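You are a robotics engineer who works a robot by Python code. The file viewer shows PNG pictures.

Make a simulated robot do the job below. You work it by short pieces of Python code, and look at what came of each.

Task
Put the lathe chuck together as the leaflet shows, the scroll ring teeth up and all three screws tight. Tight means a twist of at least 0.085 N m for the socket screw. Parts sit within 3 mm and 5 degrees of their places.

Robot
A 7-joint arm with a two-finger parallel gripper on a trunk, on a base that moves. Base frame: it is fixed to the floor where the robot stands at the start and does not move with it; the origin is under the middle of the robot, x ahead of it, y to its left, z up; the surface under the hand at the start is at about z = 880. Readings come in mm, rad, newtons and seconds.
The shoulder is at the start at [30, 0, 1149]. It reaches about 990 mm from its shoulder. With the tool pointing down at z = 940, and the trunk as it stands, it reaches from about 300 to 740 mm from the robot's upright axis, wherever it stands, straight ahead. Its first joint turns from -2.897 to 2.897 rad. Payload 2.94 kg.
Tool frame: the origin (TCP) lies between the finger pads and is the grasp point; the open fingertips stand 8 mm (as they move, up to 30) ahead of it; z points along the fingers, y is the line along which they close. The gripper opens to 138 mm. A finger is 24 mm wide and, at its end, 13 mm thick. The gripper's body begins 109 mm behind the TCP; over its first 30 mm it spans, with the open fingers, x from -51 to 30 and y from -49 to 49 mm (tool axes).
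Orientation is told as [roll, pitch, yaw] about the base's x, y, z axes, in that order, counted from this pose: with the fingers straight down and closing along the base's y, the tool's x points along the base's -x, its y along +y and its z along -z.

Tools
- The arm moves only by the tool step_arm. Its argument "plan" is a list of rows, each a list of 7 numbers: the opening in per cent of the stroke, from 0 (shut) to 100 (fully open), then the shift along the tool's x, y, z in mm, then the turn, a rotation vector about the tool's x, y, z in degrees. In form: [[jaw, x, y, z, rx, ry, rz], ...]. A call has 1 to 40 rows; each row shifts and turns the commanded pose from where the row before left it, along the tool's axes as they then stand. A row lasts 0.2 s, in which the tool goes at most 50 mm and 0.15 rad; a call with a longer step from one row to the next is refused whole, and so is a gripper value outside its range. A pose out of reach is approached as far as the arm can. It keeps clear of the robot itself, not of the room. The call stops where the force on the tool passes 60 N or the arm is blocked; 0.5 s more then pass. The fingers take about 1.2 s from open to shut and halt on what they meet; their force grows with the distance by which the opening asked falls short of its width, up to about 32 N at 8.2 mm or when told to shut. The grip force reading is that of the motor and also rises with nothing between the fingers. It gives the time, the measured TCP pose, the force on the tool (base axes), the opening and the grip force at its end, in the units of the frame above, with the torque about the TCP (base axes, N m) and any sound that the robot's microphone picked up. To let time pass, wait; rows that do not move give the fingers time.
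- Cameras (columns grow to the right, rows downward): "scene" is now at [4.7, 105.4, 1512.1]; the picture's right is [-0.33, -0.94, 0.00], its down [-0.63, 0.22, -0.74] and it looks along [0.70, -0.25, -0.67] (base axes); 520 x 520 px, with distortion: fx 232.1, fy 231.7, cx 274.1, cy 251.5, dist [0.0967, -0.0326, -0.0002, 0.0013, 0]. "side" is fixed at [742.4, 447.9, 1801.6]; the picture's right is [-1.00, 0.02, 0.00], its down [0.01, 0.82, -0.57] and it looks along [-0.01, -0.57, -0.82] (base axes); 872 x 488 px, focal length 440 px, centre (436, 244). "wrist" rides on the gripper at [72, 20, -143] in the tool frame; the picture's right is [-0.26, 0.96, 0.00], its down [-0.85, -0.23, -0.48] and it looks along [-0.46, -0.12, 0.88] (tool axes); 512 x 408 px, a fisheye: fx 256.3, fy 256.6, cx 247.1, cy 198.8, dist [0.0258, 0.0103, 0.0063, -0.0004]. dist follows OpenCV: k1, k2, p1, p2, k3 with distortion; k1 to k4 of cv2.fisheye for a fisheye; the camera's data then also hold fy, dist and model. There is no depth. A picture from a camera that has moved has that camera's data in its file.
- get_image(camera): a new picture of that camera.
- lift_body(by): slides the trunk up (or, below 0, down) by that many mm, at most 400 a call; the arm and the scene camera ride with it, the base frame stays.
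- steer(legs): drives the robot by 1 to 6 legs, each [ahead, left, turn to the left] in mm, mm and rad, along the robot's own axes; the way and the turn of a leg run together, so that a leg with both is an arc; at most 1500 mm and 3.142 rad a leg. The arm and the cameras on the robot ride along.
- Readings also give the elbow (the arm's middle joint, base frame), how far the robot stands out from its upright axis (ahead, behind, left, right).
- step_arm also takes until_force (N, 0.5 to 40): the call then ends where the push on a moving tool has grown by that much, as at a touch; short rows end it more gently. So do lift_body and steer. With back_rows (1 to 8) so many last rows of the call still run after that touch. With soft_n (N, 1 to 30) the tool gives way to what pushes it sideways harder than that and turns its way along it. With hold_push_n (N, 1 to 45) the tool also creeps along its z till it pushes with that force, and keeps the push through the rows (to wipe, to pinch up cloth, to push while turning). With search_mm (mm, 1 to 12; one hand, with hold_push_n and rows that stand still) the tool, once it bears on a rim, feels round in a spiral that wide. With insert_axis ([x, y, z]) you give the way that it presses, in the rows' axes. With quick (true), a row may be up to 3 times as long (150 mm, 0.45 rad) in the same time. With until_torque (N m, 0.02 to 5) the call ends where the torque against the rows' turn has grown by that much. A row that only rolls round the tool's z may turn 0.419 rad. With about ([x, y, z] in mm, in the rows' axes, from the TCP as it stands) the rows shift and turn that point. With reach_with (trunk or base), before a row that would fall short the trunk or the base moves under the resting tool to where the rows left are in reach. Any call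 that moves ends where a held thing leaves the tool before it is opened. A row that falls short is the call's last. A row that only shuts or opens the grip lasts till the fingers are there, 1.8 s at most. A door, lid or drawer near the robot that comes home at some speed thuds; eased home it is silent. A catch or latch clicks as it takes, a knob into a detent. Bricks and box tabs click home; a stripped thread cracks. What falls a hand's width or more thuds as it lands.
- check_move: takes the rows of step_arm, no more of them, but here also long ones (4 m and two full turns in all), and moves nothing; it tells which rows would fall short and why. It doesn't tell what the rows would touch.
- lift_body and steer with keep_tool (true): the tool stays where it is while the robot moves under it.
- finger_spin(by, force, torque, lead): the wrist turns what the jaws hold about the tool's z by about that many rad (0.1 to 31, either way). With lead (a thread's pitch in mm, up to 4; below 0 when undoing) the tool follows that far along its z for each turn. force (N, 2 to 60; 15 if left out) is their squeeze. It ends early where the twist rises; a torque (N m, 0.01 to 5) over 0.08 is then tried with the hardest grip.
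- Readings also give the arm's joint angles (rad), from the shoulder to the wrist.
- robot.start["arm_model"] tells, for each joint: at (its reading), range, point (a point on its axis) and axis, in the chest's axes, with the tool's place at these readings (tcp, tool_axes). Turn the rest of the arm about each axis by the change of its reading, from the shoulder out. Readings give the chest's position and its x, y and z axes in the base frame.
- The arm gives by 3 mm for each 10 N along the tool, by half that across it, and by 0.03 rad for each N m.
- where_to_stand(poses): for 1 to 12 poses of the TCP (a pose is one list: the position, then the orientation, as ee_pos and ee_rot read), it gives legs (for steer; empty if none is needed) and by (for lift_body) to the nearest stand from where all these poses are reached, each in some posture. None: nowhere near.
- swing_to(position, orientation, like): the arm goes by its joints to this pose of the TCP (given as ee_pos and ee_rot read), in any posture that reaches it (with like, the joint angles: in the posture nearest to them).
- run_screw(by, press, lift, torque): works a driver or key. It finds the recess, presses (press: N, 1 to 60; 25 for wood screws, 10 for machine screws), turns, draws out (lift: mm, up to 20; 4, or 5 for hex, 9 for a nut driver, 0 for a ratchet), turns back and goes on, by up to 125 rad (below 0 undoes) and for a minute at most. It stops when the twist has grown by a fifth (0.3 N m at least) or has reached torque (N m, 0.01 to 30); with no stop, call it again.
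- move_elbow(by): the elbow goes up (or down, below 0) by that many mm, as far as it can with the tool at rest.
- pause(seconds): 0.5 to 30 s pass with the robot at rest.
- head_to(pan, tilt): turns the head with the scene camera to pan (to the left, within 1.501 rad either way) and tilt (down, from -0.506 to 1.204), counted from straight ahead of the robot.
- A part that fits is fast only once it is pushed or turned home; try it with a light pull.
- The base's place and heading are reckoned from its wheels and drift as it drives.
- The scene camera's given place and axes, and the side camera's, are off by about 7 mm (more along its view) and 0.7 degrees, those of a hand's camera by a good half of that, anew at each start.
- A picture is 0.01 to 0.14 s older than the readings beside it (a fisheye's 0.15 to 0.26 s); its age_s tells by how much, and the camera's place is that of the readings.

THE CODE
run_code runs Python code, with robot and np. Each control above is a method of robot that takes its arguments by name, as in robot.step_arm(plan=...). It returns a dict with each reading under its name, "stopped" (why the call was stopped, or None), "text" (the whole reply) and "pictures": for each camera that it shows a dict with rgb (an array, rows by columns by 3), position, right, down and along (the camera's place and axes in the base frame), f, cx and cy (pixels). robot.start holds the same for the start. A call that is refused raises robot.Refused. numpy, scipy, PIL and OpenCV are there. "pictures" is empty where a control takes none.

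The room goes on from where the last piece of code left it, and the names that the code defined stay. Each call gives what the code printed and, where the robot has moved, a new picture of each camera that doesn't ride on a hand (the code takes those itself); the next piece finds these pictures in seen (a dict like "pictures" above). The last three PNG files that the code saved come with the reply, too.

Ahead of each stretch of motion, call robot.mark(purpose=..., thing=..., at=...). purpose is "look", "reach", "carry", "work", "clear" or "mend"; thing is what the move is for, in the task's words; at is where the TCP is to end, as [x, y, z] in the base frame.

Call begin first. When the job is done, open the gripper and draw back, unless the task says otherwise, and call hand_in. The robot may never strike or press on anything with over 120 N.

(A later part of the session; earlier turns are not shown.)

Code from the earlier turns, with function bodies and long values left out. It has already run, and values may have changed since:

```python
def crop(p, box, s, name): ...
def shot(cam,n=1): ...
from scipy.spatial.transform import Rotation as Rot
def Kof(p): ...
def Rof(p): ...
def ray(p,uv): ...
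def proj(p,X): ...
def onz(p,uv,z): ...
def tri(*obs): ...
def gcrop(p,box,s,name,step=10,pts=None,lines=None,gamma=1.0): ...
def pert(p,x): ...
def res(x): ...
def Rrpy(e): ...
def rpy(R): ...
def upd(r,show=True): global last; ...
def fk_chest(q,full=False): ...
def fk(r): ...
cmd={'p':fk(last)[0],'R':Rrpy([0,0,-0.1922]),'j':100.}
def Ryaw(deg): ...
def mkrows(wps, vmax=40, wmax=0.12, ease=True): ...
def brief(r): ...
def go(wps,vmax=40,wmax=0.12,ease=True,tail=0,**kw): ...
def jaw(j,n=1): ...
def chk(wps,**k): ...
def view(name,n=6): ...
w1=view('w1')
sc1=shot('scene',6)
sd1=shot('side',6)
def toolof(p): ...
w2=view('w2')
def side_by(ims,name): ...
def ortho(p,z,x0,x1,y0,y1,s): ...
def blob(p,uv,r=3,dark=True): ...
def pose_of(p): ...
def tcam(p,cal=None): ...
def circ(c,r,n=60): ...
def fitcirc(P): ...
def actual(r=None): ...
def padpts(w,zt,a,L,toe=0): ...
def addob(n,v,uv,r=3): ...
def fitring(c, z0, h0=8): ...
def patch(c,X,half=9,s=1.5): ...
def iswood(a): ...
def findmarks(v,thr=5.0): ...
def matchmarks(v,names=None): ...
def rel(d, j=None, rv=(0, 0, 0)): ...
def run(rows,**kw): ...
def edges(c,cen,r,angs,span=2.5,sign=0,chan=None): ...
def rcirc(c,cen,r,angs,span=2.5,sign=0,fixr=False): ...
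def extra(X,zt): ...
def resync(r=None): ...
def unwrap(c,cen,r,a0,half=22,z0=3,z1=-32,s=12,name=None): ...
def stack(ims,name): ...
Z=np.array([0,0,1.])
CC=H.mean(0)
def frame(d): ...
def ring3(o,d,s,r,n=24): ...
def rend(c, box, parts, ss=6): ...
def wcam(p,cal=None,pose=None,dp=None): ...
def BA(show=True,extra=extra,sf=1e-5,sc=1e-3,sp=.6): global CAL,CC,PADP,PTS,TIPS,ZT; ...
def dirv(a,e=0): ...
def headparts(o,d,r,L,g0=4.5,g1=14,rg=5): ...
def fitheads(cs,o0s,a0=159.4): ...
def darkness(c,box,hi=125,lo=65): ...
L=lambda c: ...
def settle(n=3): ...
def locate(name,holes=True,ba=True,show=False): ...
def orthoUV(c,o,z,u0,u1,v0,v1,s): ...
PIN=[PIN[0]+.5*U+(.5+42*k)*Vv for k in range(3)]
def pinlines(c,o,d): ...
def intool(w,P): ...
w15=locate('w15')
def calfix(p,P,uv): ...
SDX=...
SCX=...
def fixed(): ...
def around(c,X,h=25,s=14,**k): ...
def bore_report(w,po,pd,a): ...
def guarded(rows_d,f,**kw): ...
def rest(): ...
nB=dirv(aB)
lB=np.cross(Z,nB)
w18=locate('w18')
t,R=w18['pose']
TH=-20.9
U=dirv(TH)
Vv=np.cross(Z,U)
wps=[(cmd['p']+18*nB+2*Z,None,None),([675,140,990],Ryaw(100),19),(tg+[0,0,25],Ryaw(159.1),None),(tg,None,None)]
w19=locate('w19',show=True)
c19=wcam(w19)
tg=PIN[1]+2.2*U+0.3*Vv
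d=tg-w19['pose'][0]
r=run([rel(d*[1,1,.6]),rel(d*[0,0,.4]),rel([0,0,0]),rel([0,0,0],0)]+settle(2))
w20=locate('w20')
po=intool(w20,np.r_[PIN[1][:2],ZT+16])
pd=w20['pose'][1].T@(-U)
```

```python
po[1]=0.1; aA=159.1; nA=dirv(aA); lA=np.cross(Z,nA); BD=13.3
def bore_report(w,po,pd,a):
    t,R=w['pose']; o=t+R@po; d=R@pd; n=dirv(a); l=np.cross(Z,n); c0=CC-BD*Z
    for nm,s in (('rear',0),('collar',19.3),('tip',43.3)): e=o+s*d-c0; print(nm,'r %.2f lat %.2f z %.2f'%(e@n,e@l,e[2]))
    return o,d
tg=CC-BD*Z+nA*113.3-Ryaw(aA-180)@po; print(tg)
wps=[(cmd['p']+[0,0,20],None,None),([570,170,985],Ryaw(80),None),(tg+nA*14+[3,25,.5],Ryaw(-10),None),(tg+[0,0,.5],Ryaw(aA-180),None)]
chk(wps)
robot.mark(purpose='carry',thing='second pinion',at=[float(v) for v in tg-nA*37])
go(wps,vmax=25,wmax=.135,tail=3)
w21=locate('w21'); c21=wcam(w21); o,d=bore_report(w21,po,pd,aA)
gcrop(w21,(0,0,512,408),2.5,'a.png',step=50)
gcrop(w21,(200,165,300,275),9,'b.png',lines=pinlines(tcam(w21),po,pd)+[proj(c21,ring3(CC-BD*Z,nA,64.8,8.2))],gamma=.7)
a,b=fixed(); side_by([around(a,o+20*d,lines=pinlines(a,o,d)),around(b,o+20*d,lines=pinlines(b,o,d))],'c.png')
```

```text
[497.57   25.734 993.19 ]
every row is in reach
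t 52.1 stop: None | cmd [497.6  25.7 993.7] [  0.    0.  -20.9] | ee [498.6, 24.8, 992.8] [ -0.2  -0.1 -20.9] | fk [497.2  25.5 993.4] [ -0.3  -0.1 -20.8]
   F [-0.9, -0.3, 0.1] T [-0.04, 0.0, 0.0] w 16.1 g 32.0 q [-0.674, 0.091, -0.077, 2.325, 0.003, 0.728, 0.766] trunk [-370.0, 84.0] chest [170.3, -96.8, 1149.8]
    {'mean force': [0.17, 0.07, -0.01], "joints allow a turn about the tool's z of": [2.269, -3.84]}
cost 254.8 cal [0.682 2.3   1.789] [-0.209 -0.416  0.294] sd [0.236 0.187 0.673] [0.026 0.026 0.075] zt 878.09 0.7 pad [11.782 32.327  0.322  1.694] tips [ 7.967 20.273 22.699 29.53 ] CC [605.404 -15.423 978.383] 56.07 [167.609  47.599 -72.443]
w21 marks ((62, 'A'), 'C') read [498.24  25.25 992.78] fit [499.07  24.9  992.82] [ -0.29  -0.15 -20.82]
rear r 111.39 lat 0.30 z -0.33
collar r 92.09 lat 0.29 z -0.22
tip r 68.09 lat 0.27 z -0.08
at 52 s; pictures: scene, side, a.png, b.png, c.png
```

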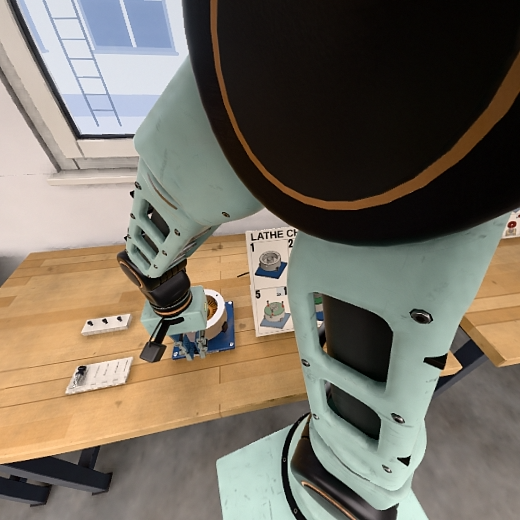

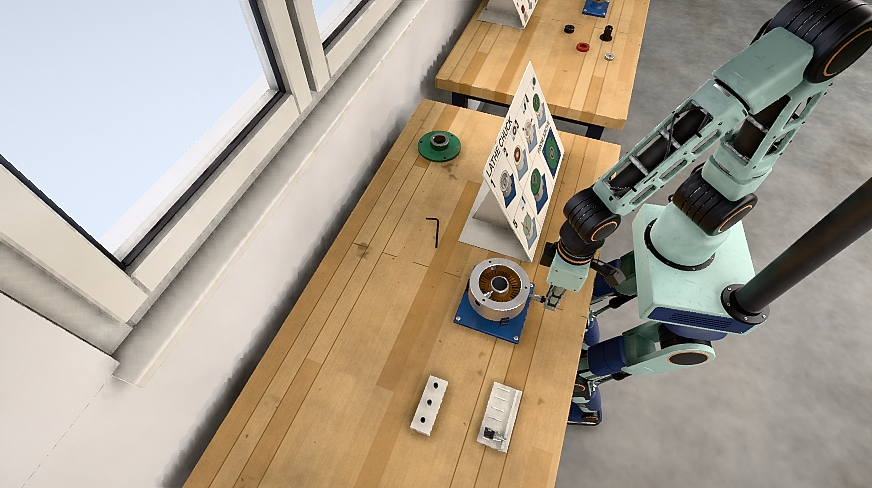

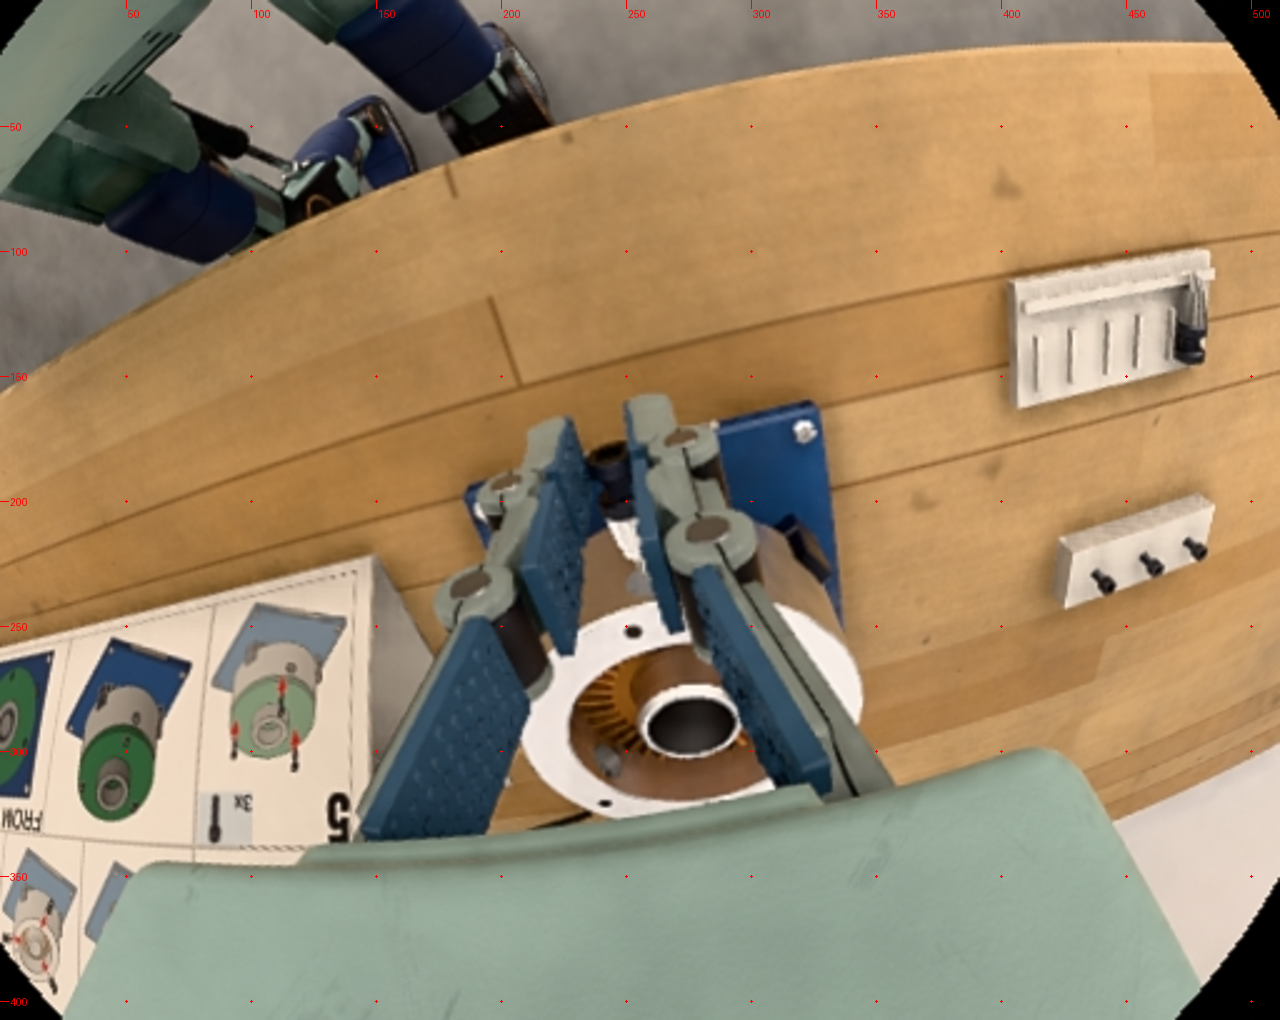

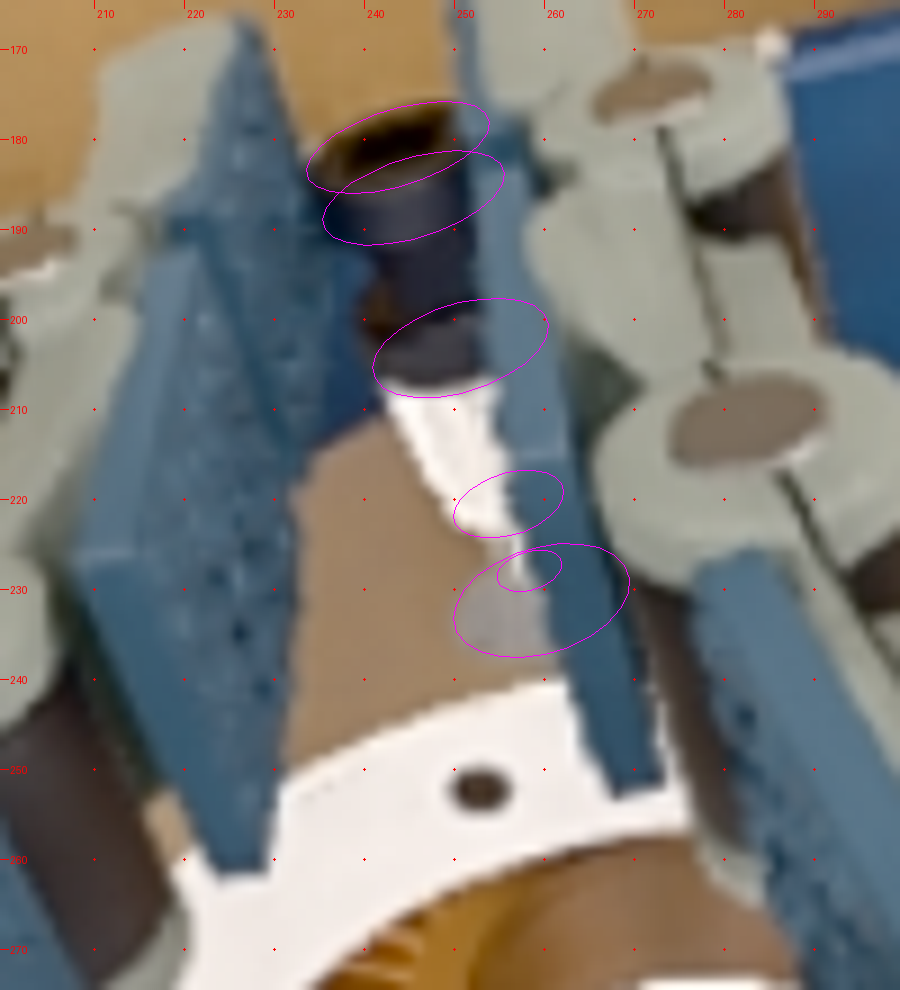

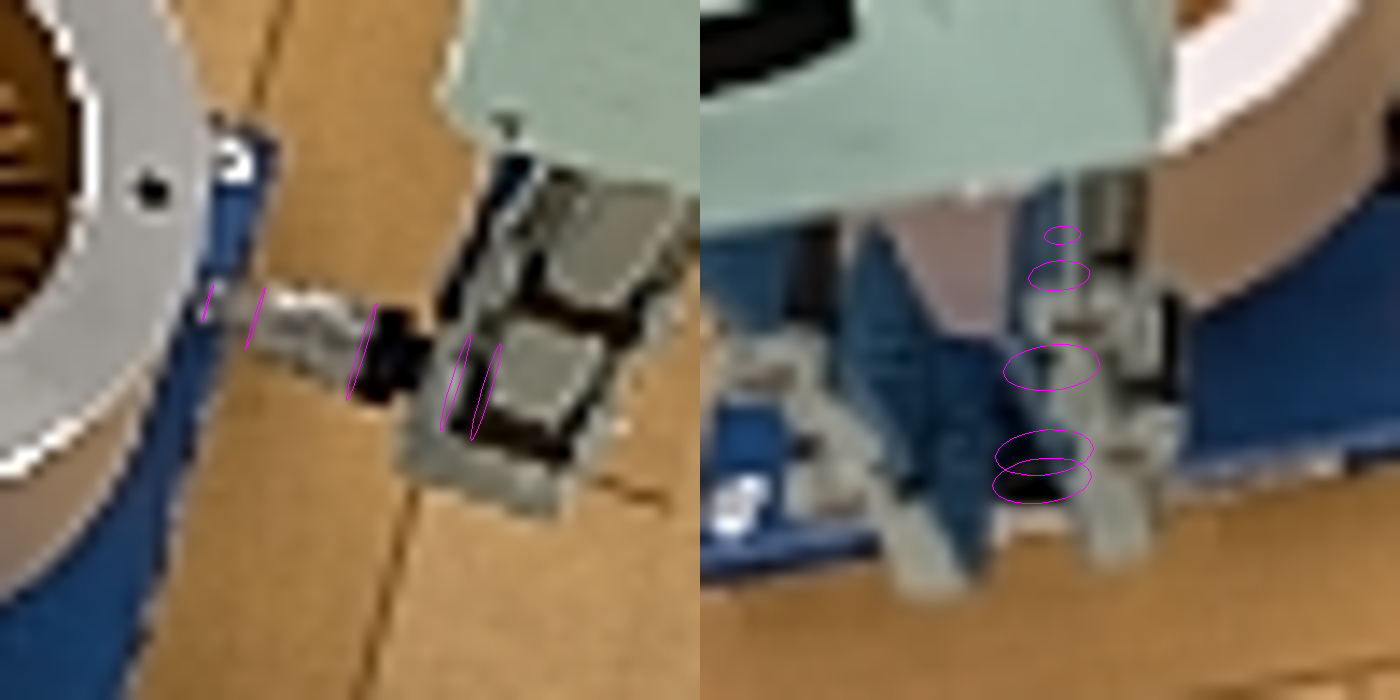

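```python
r=guarded([-4*nA-0.3*lA+0.2*Z]+[-4*nA]*4+[-2*nA]*8,5); rest()
w22=locate('w22'); o,d=bore_report(w22,po,pd,aA)
gcrop(w22,(200,165,300,275),9,'b.png',lines=pinlines(tcam(w22),po,pd),gamma=.8)
```

```text
t 55.1 stop: None | cmd [531.3  13.2 993.9] [  0.    0.  -20.9] | ee [531.6, 11.8, 993.2] [  0.   -0.1 -21. ] | fk [530.7  13.4 993.3] [ -0.   0. -21.]
   F [-0.3, -1.6, -0.6] T [-0.04, 0.02, -0.05] w 16.1 g 32.2 q [-0.621, 0.154, -0.101, 2.244, 0.023, 0.745, 0.679] trunk [-370.0, 84.0] chest [170.4, -97.0, 1149.8]
    {"joints allow a turn about the tool's z of": [2.443, -3.84]}
mean F [-0.09, -2.21, -0.47] T [-0.05, -0.01, -0.03] w 16.1
cost 271.5 cal [0.727 2.323 1.716] [-0.206 -0.415  0.294] sd [0.23  0.184 0.668] [0.025 0.026 0.073] zt 878.04 0.7 pad [11.789 32.334  0.371  1.708] tips [ 7.968 20.29  22.72  29.572] CC [605.353 -15.515 978.37 ] 56.11 [167.602  47.603 -72.453]
w22 marks (65, 'C') read [531.48  12.26 993.  ] fit [531.85  12.75 993.35] [  0.04  -0.09 -21.04]
rear r 76.44 lat -0.30 z 0.21
collar r 57.15 lat -0.24 z 0.31
tip r 33.15 lat -0.16 z 0.43
at 56 s; pictures: scene, side, b.png
```

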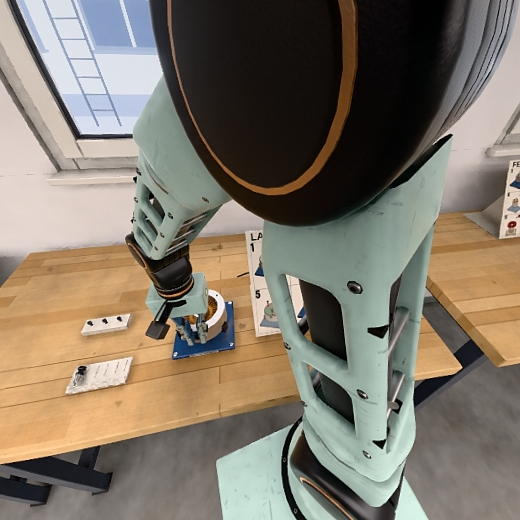

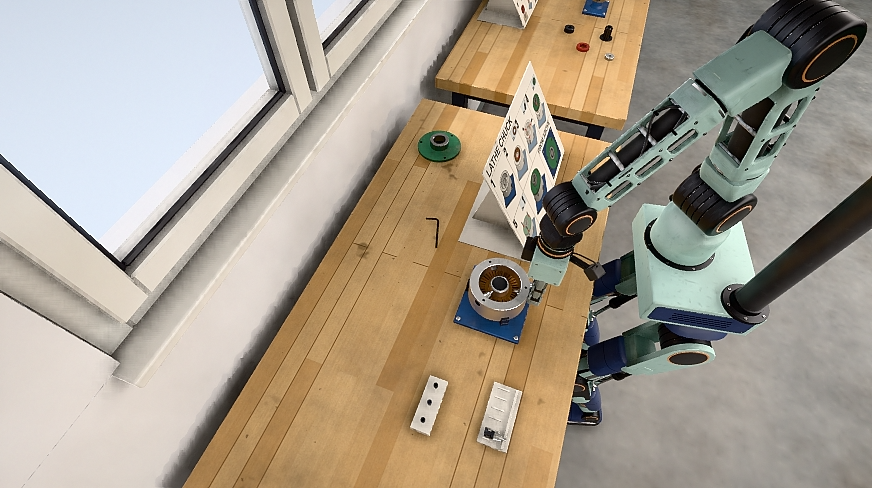

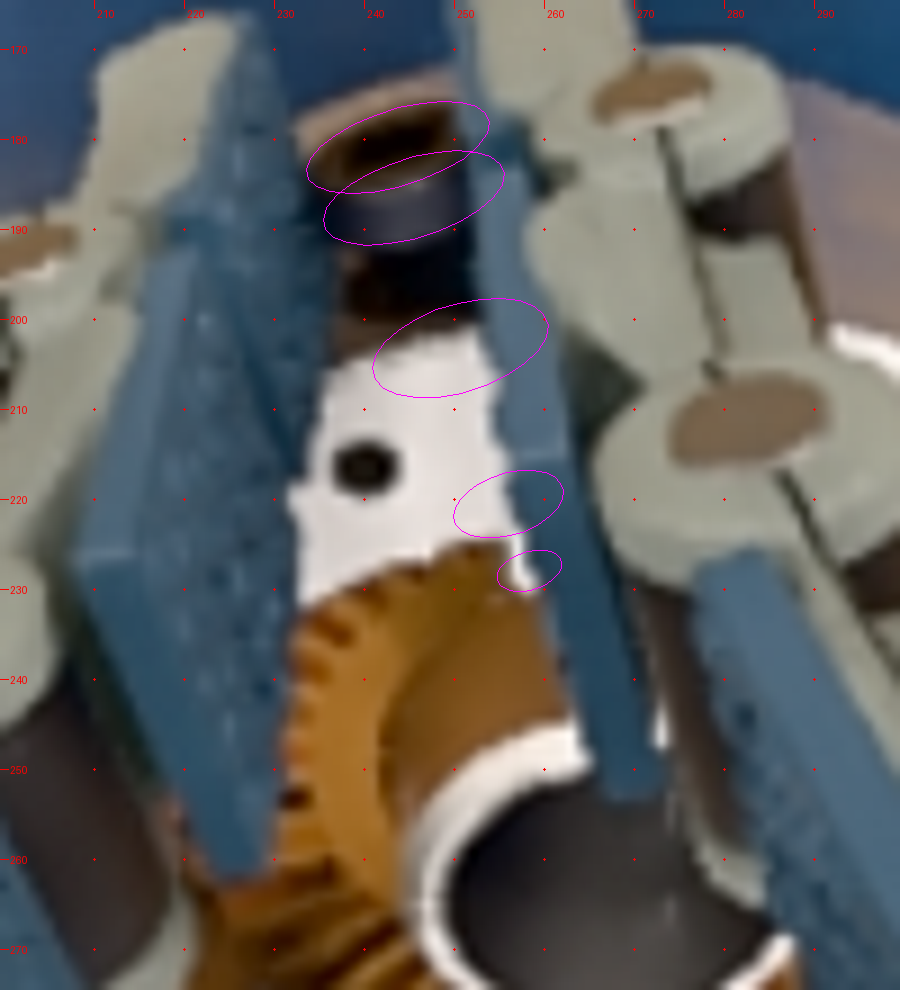

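```python
r=run([rel(-0.8*nA+0.6*lA-0.2*Z),rel([0,0,0],17)])
robot.mark(purpose='reach',thing='second pinion',at=[float(v) for v in cmd['p']+14*nA-6*Z])
r=run([rel(4*nA-1*Z),rel(6*nA-3*Z),rel(4*nA-2*Z),rel([0,0,0]),rel([0,0,0],0)])
assert r['width']<2
robot.mark(purpose='work',thing='second pinion',at=[float(v) for v in cmd['p']-15*nA])
r=guarded([-3*nA]*4+[-1.5*nA]*5,7); rest()
w23=locate('w23'); t,R=w23['pose']; print((t-CC)@nA-12,(t-CC)@lA,t[2]-CC[2])
a,b=fixed(); o=CC+65*nA-BD*Z; side_by([around(a,o-30*nA,lines=pinlines(a,o,-nA)),around(b,o-30*nA,lines=pinlines(b,o,-nA))],'c.png')
# leaflet's left edge
c1=wcam(w1); c2=wcam(w2); c21=wcam(w21); sdn=pert(sd1,SDX); scn=pert(sc1,SCX)
LNL=tri((c2,(125.5,99)),(c21,(149,221.5)),(sdn,(531,261.5))); LTL=tri((c1,(511.5-72/3,407.5-549/3)),(sdn,(482.3,174))); LTR=tri((c1,(511.5-1025/3,407.5-429/3)),(sdn,(529.5,60.5))); LNR=tri((c1,(511.5-969/3,407.5-932/3)),(sdn,(564.3,151)))
print(LNL,LTL,LTR,LNR); LFL=onz(wcam(w15),(40,63),ZT+1); print(LFL)
LNL,LTL,LTR,LNR=[x[0] for x in (LNL,LTL,LTR,LNR)]
ed=np.linspace(LNL,LTL,30)
gcrop(w23,(0,0,512,408),2.5,'a.png',step=50,lines=[proj(wcam(w23),ed)])
gcrop(w2,(0,0,512,408),2,'b.png',step=50,lines=[proj(c2,ed)])
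```

```text
t 56.2 stop: None | cmd [531.8  12.3 993.7] [  0.    0.  -20.9] | ee [533.5, 11.4, 994.5] [  0.   -0.1 -20.9] | fk [531.7  12.6 993.6] [  0.1  -0.1 -21. ]
   F [-0.6, -1.4, 0.0] T [0.0, 0.0, 0.03] w 23.2 g 0.0 q [-0.618, 0.154, -0.101, 2.243, 0.023, 0.744, 0.675] trunk [-370.0, 84.0] chest [170.4, -96.8, 1149.8]
    {"joints allow a turn about the tool's z of": [2.443, -3.84]}
t 57.6 stop: None | cmd [518.8  17.3 987.7] [  0.    0.  -20.9] | ee [520.3, 17.6, 987.7] [  0.   -0.2 -20.9] | fk [517.7  17.3 987.5] [ -0.   -0.1 -20.9]
   F [0.7, -0.2, -1.5] T [0.02, -0.02, -0.02] w 0.0 g 20.6 q [-0.637, 0.14, -0.091, 2.285, 0.017, 0.716, 0.707] trunk [-370.0, 84.0] chest [170.4, -96.8, 1149.8]
    {'mean force': [-0.02, 0.01, 0.15], "joints allow a turn about the tool's z of": [2.443, -3.84]}
t 60.2 stop: stopped in row 9: the force on the tool changed by as much as was asked; the commanded pose now lies on the row's line, as far along as the tool got | cmd [532.5  12.1 987.7] [  0.    0.  -20.9] | ee [533.2, 10.8, 986.5] [ -0.2   0.3 -21. ] | fk [532.3  12.  986.6] [ -0.1   0.3 -20.8]
   F [-1.8, 1.9, -1.2] T [0.0, 0.01, -0.02] w 0.0 g 25.5 q [-0.611, 0.171, -0.098, 2.243, 0.028, 0.733, 0.665] trunk [-369.0, 85.0] chest [170.2, -96.6, 1149.8]
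    {"joints allow a turn about the tool's z of": [2.443, -3.84], 'stopped in row 9': "the force on the tool changed by as much as was asked; the commanded pose now lies on the row's line, as far along as the tool got"}
mean F [-2.46, 1.35, -0.39] T [0.02, 0.0, -0.06] w 0.0
cost 285.0 cal [0.707 2.322 1.727] [-0.207 -0.412  0.297] sd [0.225 0.181 0.665] [0.024 0.025 0.072] zt 878.01 0.69 pad [11.787 32.336  0.362  1.703] tips [ 7.968 20.287 22.716 29.567] CC [605.342 -15.504 978.347] 56.1 [167.588  47.596 -72.459]
w23 marks ((68, 'B'), 'C') read [532.84  11.61 986.6 ] fit [532.93  11.49 987.04] [ -0.1    0.24 -20.88]
65.27704658304812 0.6088906162052585 8.688282433310292
(array([ 505.315, -128.155,  882.002]), [0.35, 0.88, 1.01]) (array([ 646.166, -178.603, 1143.119]), [0.75, 0.75]) (array([ 497.426, -572.991, 1144.317]), [0.4, 0.4]) (array([ 354.64 , -520.79 ,  880.712]), [0.9, 0.9])
[ 684.452 -196.001  879.009]
at 61 s; pictures: scene, side, c.png, a.png, b.png
```

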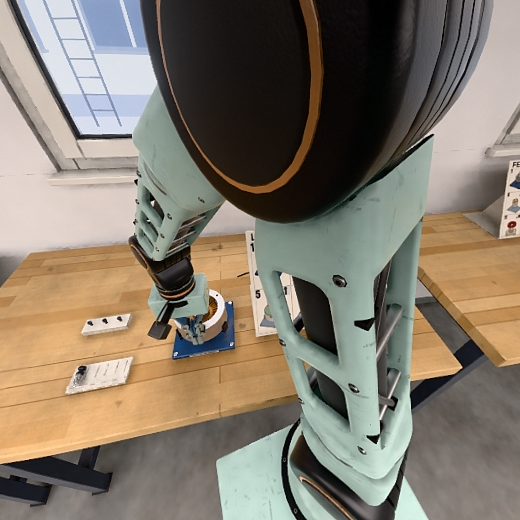

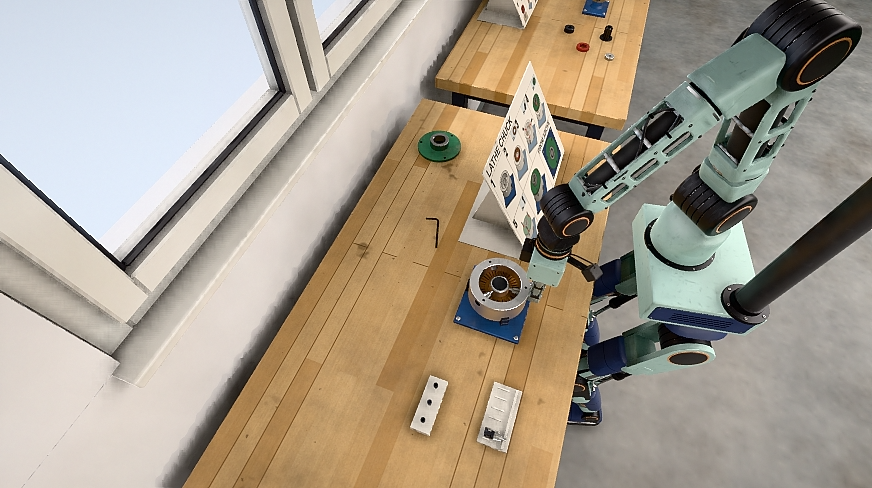

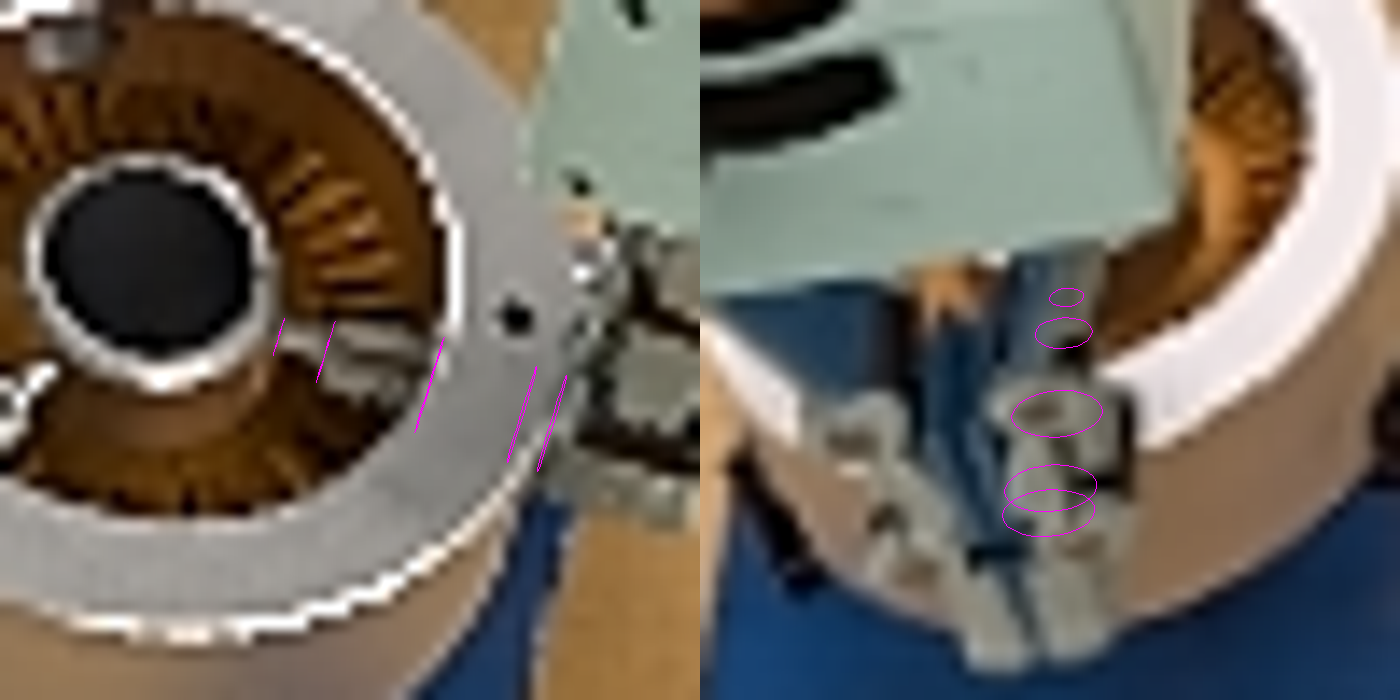

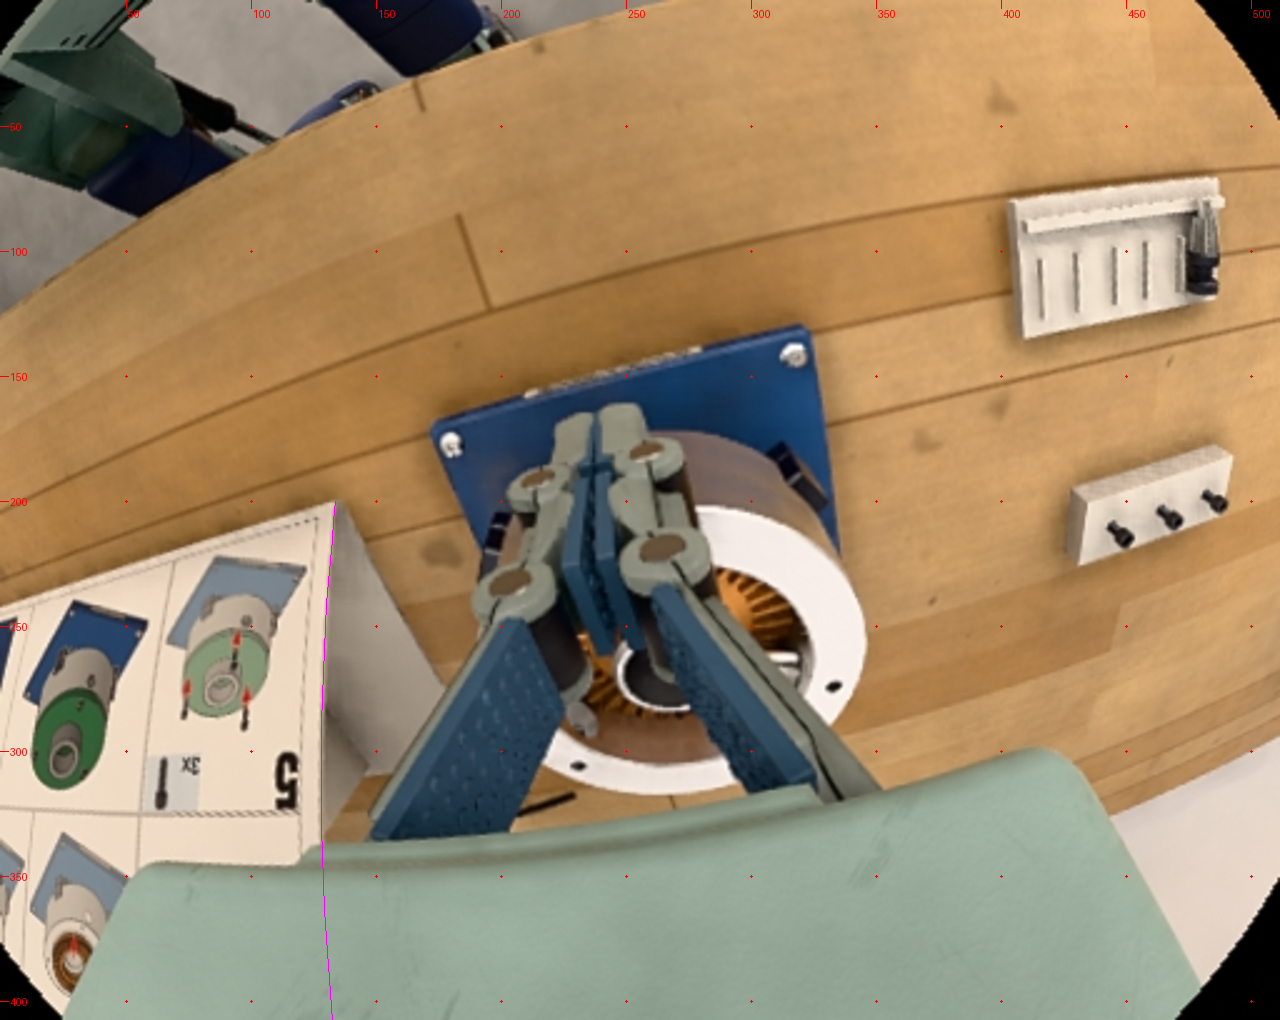

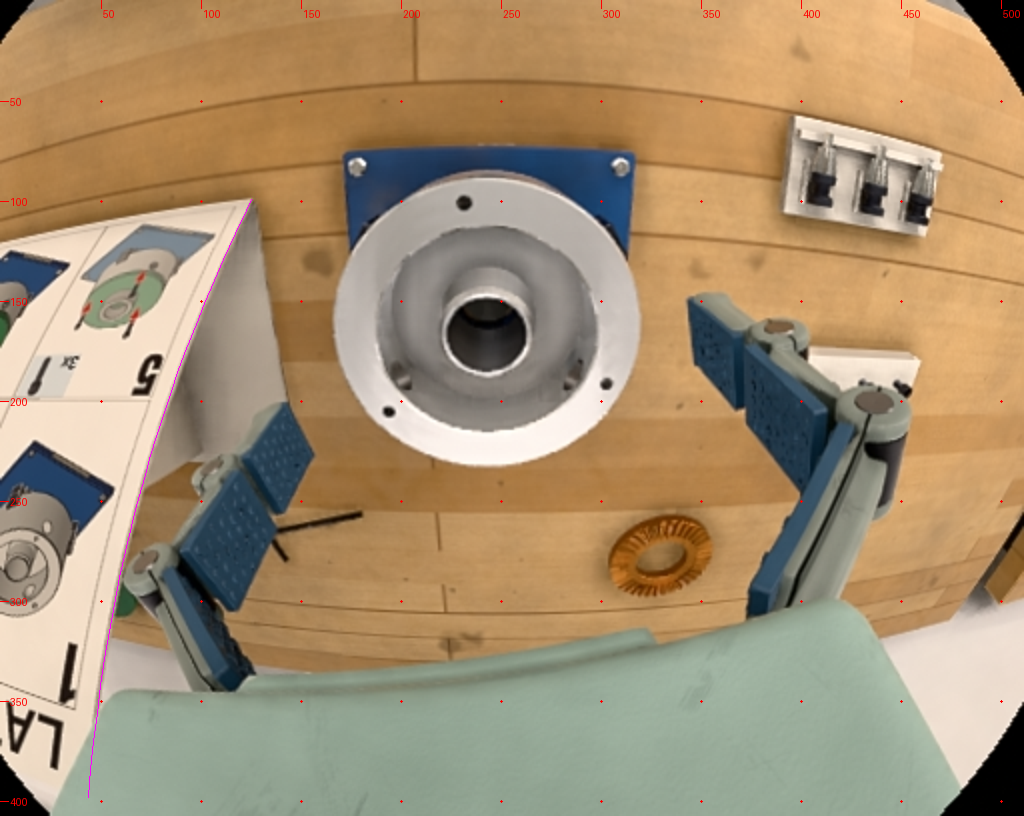

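```python
g=np.linspace(0,1,60); LEAF=np.array([LNL+(LTL-LNL)*a+(LNR-LNL)*b for a in g for b in np.linspace(0,1,85)])
BOX={'bodyfull':([-51,-49,-175],[30,49,-109]),'green':([-30,-49,-175],[30,49,-109]),'black':([-51,-24,-175],[-30,24,-109]),'link':([-17,-50,-109],[17,50,-40]),'fing':([-16,-32,-40],[16,32,30]),'cam':([30,-5,-190],[105,48,-130]),'wrist':([-45,-45,-320],[45,45,-175])}
def clear(p,R,pts=None):
    Q=((LEAF if pts is None else pts)-p)@R; return {k:round(float(np.linalg.norm(np.maximum(np.maximum(np.array(lo)-Q,Q-np.array(hi)),0),axis=1).min()),0) for k,(lo,hi) in BOX.items()}
aC=-80.9; nC=dirv(aC); lC=np.cross(Z,nC)
def RC(al,be): return Rot.from_rotvec(-nC*np.radians(be)).as_matrix()@Ryaw(aC)@Rot.from_rotvec([0,-np.radians(al),0]).as_matrix()
for al,be in [(0,0),(0,30),(0,40),(0,50),(0,-30),(0,-45),(10,20),(10,30),(10,40),(15,0),(20,0),(20,20)]:
    R=RC(al,be); p=CC-BD*Z+nC*112-R@np.array([2.2,0,27]); print(al,be,(-R[:,2]).round(2),clear(p,R),(p-272*R[:,2]).round())
```

```text
0 0 [-0. -0.  1.] {'bodyfull': 0.0, 'green': 11.0, 'black': 0.0, 'link': 6.0, 'fing': 11.0, 'cam': 75.0, 'wrist': 25.0} [ 623. -128. 1264.]
0 30 [0.49 0.08 0.87] {'bodyfull': 26.0, 'green': 31.0, 'black': 51.0, 'link': 24.0, 'fing': 35.0, 'cam': 106.0, 'wrist': 52.0} [ 771. -105. 1224.]
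0 40 [0.63 0.1  0.77] {'bodyfull': 51.0, 'green': 54.0, 'black': 75.0, 'link': 37.0, 'fing': 35.0, 'cam': 126.0, 'wrist': 81.0} [ 813.  -98. 1194.]
0 50 [0.76 0.12 0.64] {'bodyfull': 76.0, 'green': 78.0, 'black': 99.0, 'link': 50.0, 'fing': 36.0, 'cam': 146.0, 'wrist': 112.0} [ 850.  -92. 1157.]
0 -30 [-0.49 -0.08  0.87] {'bodyfull': 14.0, 'green': 23.0, 'black': 24.0, 'link': 1.0, 'fing': 0.0, 'cam': 81.0, 'wrist': 71.0} [ 476. -152. 1224.]
0 -45 [-0.7  -0.11  0.71] {'bodyfull': 35.0, 'green': 44.0, 'black': 39.0, 'link': 0.0, 'fing': 0.0, 'cam': 93.0, 'wrist': 96.0} [ 415. -162. 1176.]
10 20 [0.31 0.22 0.93] {'bodyfull': 19.0, 'green': 38.0, 'black': 33.0, 'link': 24.0, 'fing': 33.0, 'cam': 112.0, 'wrist': 56.0} [ 715.  -61. 1242.]
10 30 [0.46 0.25 0.85] {'bodyfull': 34.0, 'green': 48.0, 'black': 55.0, 'link': 32.0, 'fing': 35.0, 'cam': 125.0, 'wrist': 71.0} [ 761.  -54. 1220.]
10 40 [0.6  0.27 0.75] {'bodyfull': 57.0, 'green': 66.0, 'black': 79.0, 'link': 43.0, 'fing': 36.0, 'cam': 141.0, 'wrist': 95.0} [ 802.  -47. 1191.]
15 0 [-0.04  0.26  0.97] {'bodyfull': 29.0, 'green': 47.0, 'black': 29.0, 'link': 23.0, 'fing': 23.0, 'cam': 110.0, 'wrist': 69.0} [ 611.  -52. 1254.]
20 0 [-0.05  0.34  0.94] {'bodyfull': 42.0, 'green': 59.0, 'black': 42.0, 'link': 29.0, 'fing': 25.0, 'cam': 121.0, 'wrist': 85.0} [ 607.  -27. 1247.]
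20 20 [0.26 0.39 0.88] {'bodyfull': 44.0, 'green': 62.0, 'black': 52.0, 'link': 35.0, 'fing': 33.0, 'cam': 133.0, 'wrist': 87.0} [ 702.  -12. 1230.]
at 61 s; pictures: none, as the robot has not moved
```

```python
tg=PIN[2]+2.2*U; tg[2]=927
wps=[(cmd['p']+18*nA+2*Z,None,None),([545,130,988],None,19),(tg+[-3,-4,25],None,None),(tg,Ryaw(TH),None)]
robot.mark(purpose='reach',thing='third pinion',at=[float(tg[0]),float(tg[1]),921.2])
go(wps,vmax=35,tail=3)
w24=locate('w24'); c24=wcam(w24)
gcrop(w24,(190,95,310,215),9,'b.png',lines=pinlines(c24,PIN[2],-U),gamma=.7)
```

```text
t 63.7 stop: None | cmd [652.8 268.1 927. ] [  0.    0.  -20.9] | ee [655.0, 266.3, 927.8] [ -0.1  -0.2 -21.1] | fk [653.1 267.7 926.9] [ -0.1  -0.1 -21.1]
   F [-0.1, 0.5, 0.5] T [-0.02, 0.0, -0.01] w 25.6 g 0.1 q [-0.869, 0.796, 0.012, 1.398, -0.014, 0.948, 1.061] trunk [-369.0, 85.0] chest [170.4, -96.8, 1149.8]
    {'mean force': [-0.04, -0.18, -0.11], "joints allow a turn about the tool's z of": [2.443, -4.712]}
cost 303.0 cal [0.697 2.391 1.677] [-0.201 -0.403  0.321] sd [0.221 0.173 0.661] [0.023 0.024 0.067] zt 878.13 0.68 pad [11.789 32.349  0.394  1.709] tips [ 7.969 20.302 22.735 29.617] CC [605.245 -15.451 978.503] 56.05 [167.56   47.571 -72.476]
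w24 marks (57, 'B') read [654.34 267.29 927.01] fit [654.1  268.01 927.64] [ -0.1   -0.04 -20.99]
at 64 s; pictures: scene, side, b.png
```

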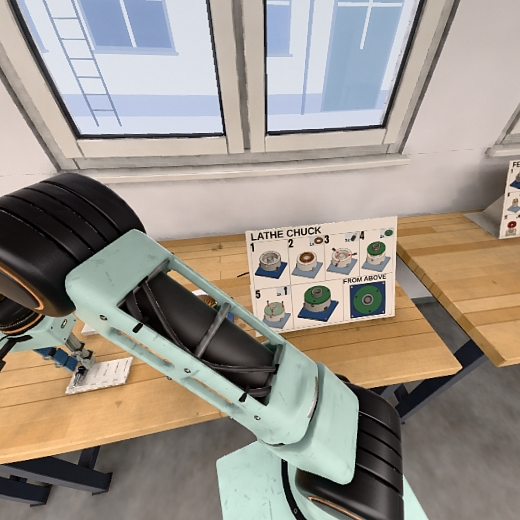

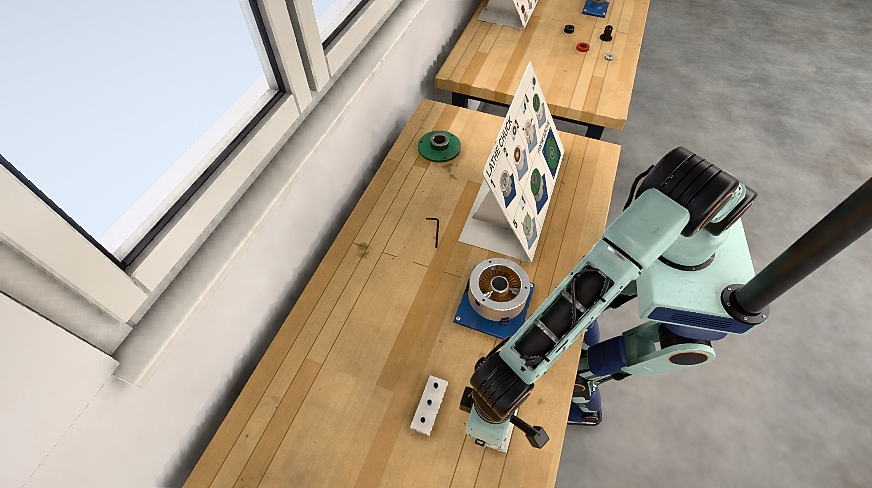

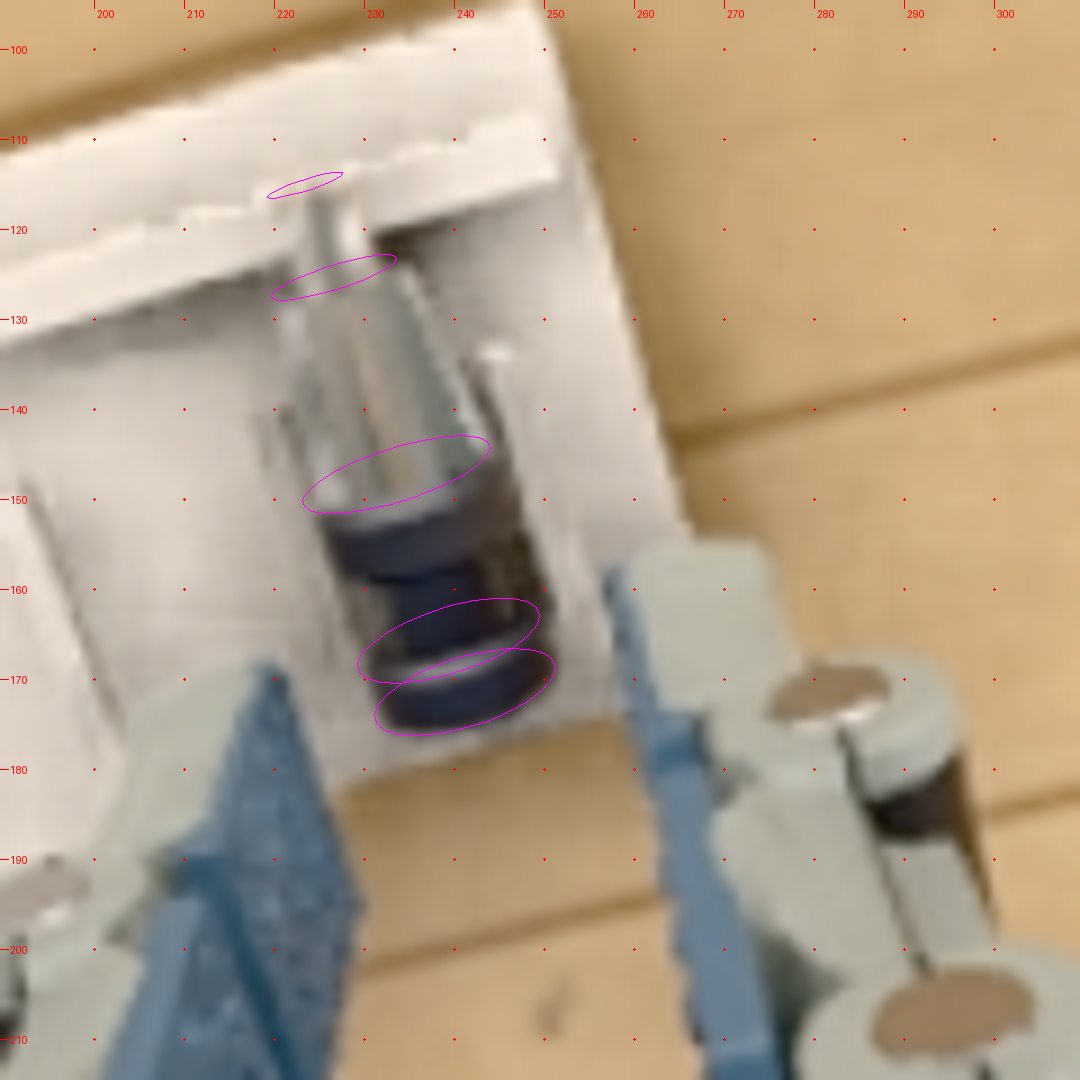

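```python
P3=PIN[2]+0.3*U+0.2*Vv; tg=P3+2.2*U; tg[2]=ZT+43.1; d=tg-w24['pose'][0]; print(d)
r=run([rel(d*[1,1,.6]),rel(d*[0,0,.4]),rel([0,0,0]),rel([0,0,0],0)]+settle(2))
w25=locate('w25')
po=intool(w25,np.r_[P3[:2],ZT+16]); pd=w25['pose'][1].T@(-U); print(po,pd); po[1]=.15; pd[1]=0
gcrop(w25,(190,95,310,215),9,'b.png',lines=pinlines(tcam(w25),po,pd),gamma=.7)
Rc=RC(0,35); tg=CC-BD*Z+nC*113.3-Rc@po; print(tg)
wps=[(cmd['p']+[0,0,22],None,None),([715,100,1005],Rot.from_rotvec([0,np.radians(12),0]).as_matrix()@Ryaw(-45),None),([712,-80,1010],RC(0,33),None),(tg+lC*30+nC*2+8*Z,Rc,None),(tg+[0,0,.4],None,None)]
chk(wps)
CHP=np.concatenate([circ(CC-z*Z,r_) for z in(0,10,20,30) for r_ in (65,)]+[circ(CC,r_) for r_ in (55,45,20)])
def pathclear(wps,held=None,**k):
    rows,poses=mkrows(wps,**k)
    for p,R,j in poses: print(p.round(),min(clear(p,R).values()),min(clear(p,R,CHP).values()),'' if held is None else [np.linalg.norm((p+held@R.T)[:,None]-Q[None],axis=2).min().round() for Q in (LEAF,CHP)])
pathclear(wps,np.concatenate([ring3(po,pd,s,r_) for s,r_ in ((19,8),(43,3))]),vmax=28)
```

```text
[-0.908  0.221 -6.413]
t 65.5 stop: None | cmd [651.9 268.4 920.6] [  0.    0.  -20.9] | ee [653.8, 267.8, 920.6] [ -0.1  -0.1 -21.1] | fk [652.3 268.6 920.2] [ -0.1  -0.1 -21.1]
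   F [0.2, 0.7, -0.6] T [0.0, -0.04, -0.02] w 15.8 g 31.7 q [-0.871, 0.806, 0.012, 1.401, -0.014, 0.935, 1.063] trunk [-369.0, 85.0] chest [170.4, -96.8, 1149.8]
    {'mean force': [0.06, 0.06, -0.02], "joints allow a turn about the tool's z of": [2.443, -4.712]}
cost 320.5 cal [0.665 2.389 1.687] [-0.202 -0.396  0.319] sd [0.218 0.168 0.659] [0.022 0.023 0.064] zt 878.13 0.67 pad [11.786 32.353  0.383  1.704] tips [ 7.968 20.299 22.731 29.613] CC [605.238 -15.442 978.489] 56.04 [167.562  47.575 -72.473]
w25 marks 52 read [653.21 268.1  920.45] fit [653.43 268.41 920.95] [ -0.06  -0.1  -21.01]
[ 2.4   -0.229 26.818] [ 1.    -0.002 -0.002]
[ 638.604 -127.272  987.243]
every row is in reach
[652. 268. 931.] 373.0 170.0 [np.float64(416.0), np.float64(224.0)]
[652. 268. 947.] 374.0 170.0 [np.float64(417.0), np.float64(222.0)]
[657. 259. 961.] 366.0 164.0 [np.float64(411.0), np.float64(213.0)]
[667. 240. 973.] 350.0 151.0 [np.float64(397.0), np.float64(196.0)]
[680. 214. 984.] 328.0 134.0 [np.float64(378.0), np.float64(175.0)]
[693. 185. 992.] 302.0 117.0 [np.float64(355.0), np.float64(150.0)]
[705. 153. 999.] 276.0 94.0 [np.float64(330.0), np.float64(126.0)]
[ 713.  123. 1003.] 250.0 74.0 [np.float64(306.0), np.float64(103.0)]
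[ 715.   96. 1005.] 226.0 55.0 [np.float64(284.0), np.float64(82.0)]
[ 715.   69. 1006.] 204.0 36.0 [np.float64(261.0), np.float64(62.0)]
[ 715.   41. 1008.] 182.0 21.0 [np.float64(237.0), np.float64(43.0)]
[ 714.   12. 1008.] 161.0 15.0 [np.float64(213.0), np.float64(28.0)]
[ 714.  -16. 1009.] 141.0 16.0 [np.float64(190.0), np.float64(20.0)]
[ 713.  -43. 1010.] 124.0 18.0 [np.float64(170.0), np.float64(19.0)]
[ 713.  -68. 1010.] 112.0 25.0 [np.float64(152.0), np.float64(19.0)]
[ 709.  -90. 1009.] 97.0 33.0 [np.float64(136.0), np.float64(22.0)]
[ 691. -113. 1003.] 73.0 36.0 [np.float64(111.0), np.float64(17.0)]
[ 667. -125.  995.] 51.0 37.0 [np.float64(88.0), np.float64(12.0)]
[ 648. -127.  990.] 36.0 36.0 [np.float64(73.0), np.float64(7.0)]
[ 639. -127.  988.] 29.0 35.0 [np.float64(67.0), np.float64(6.0)]
at 66 s; pictures: scene, side, b.png
```

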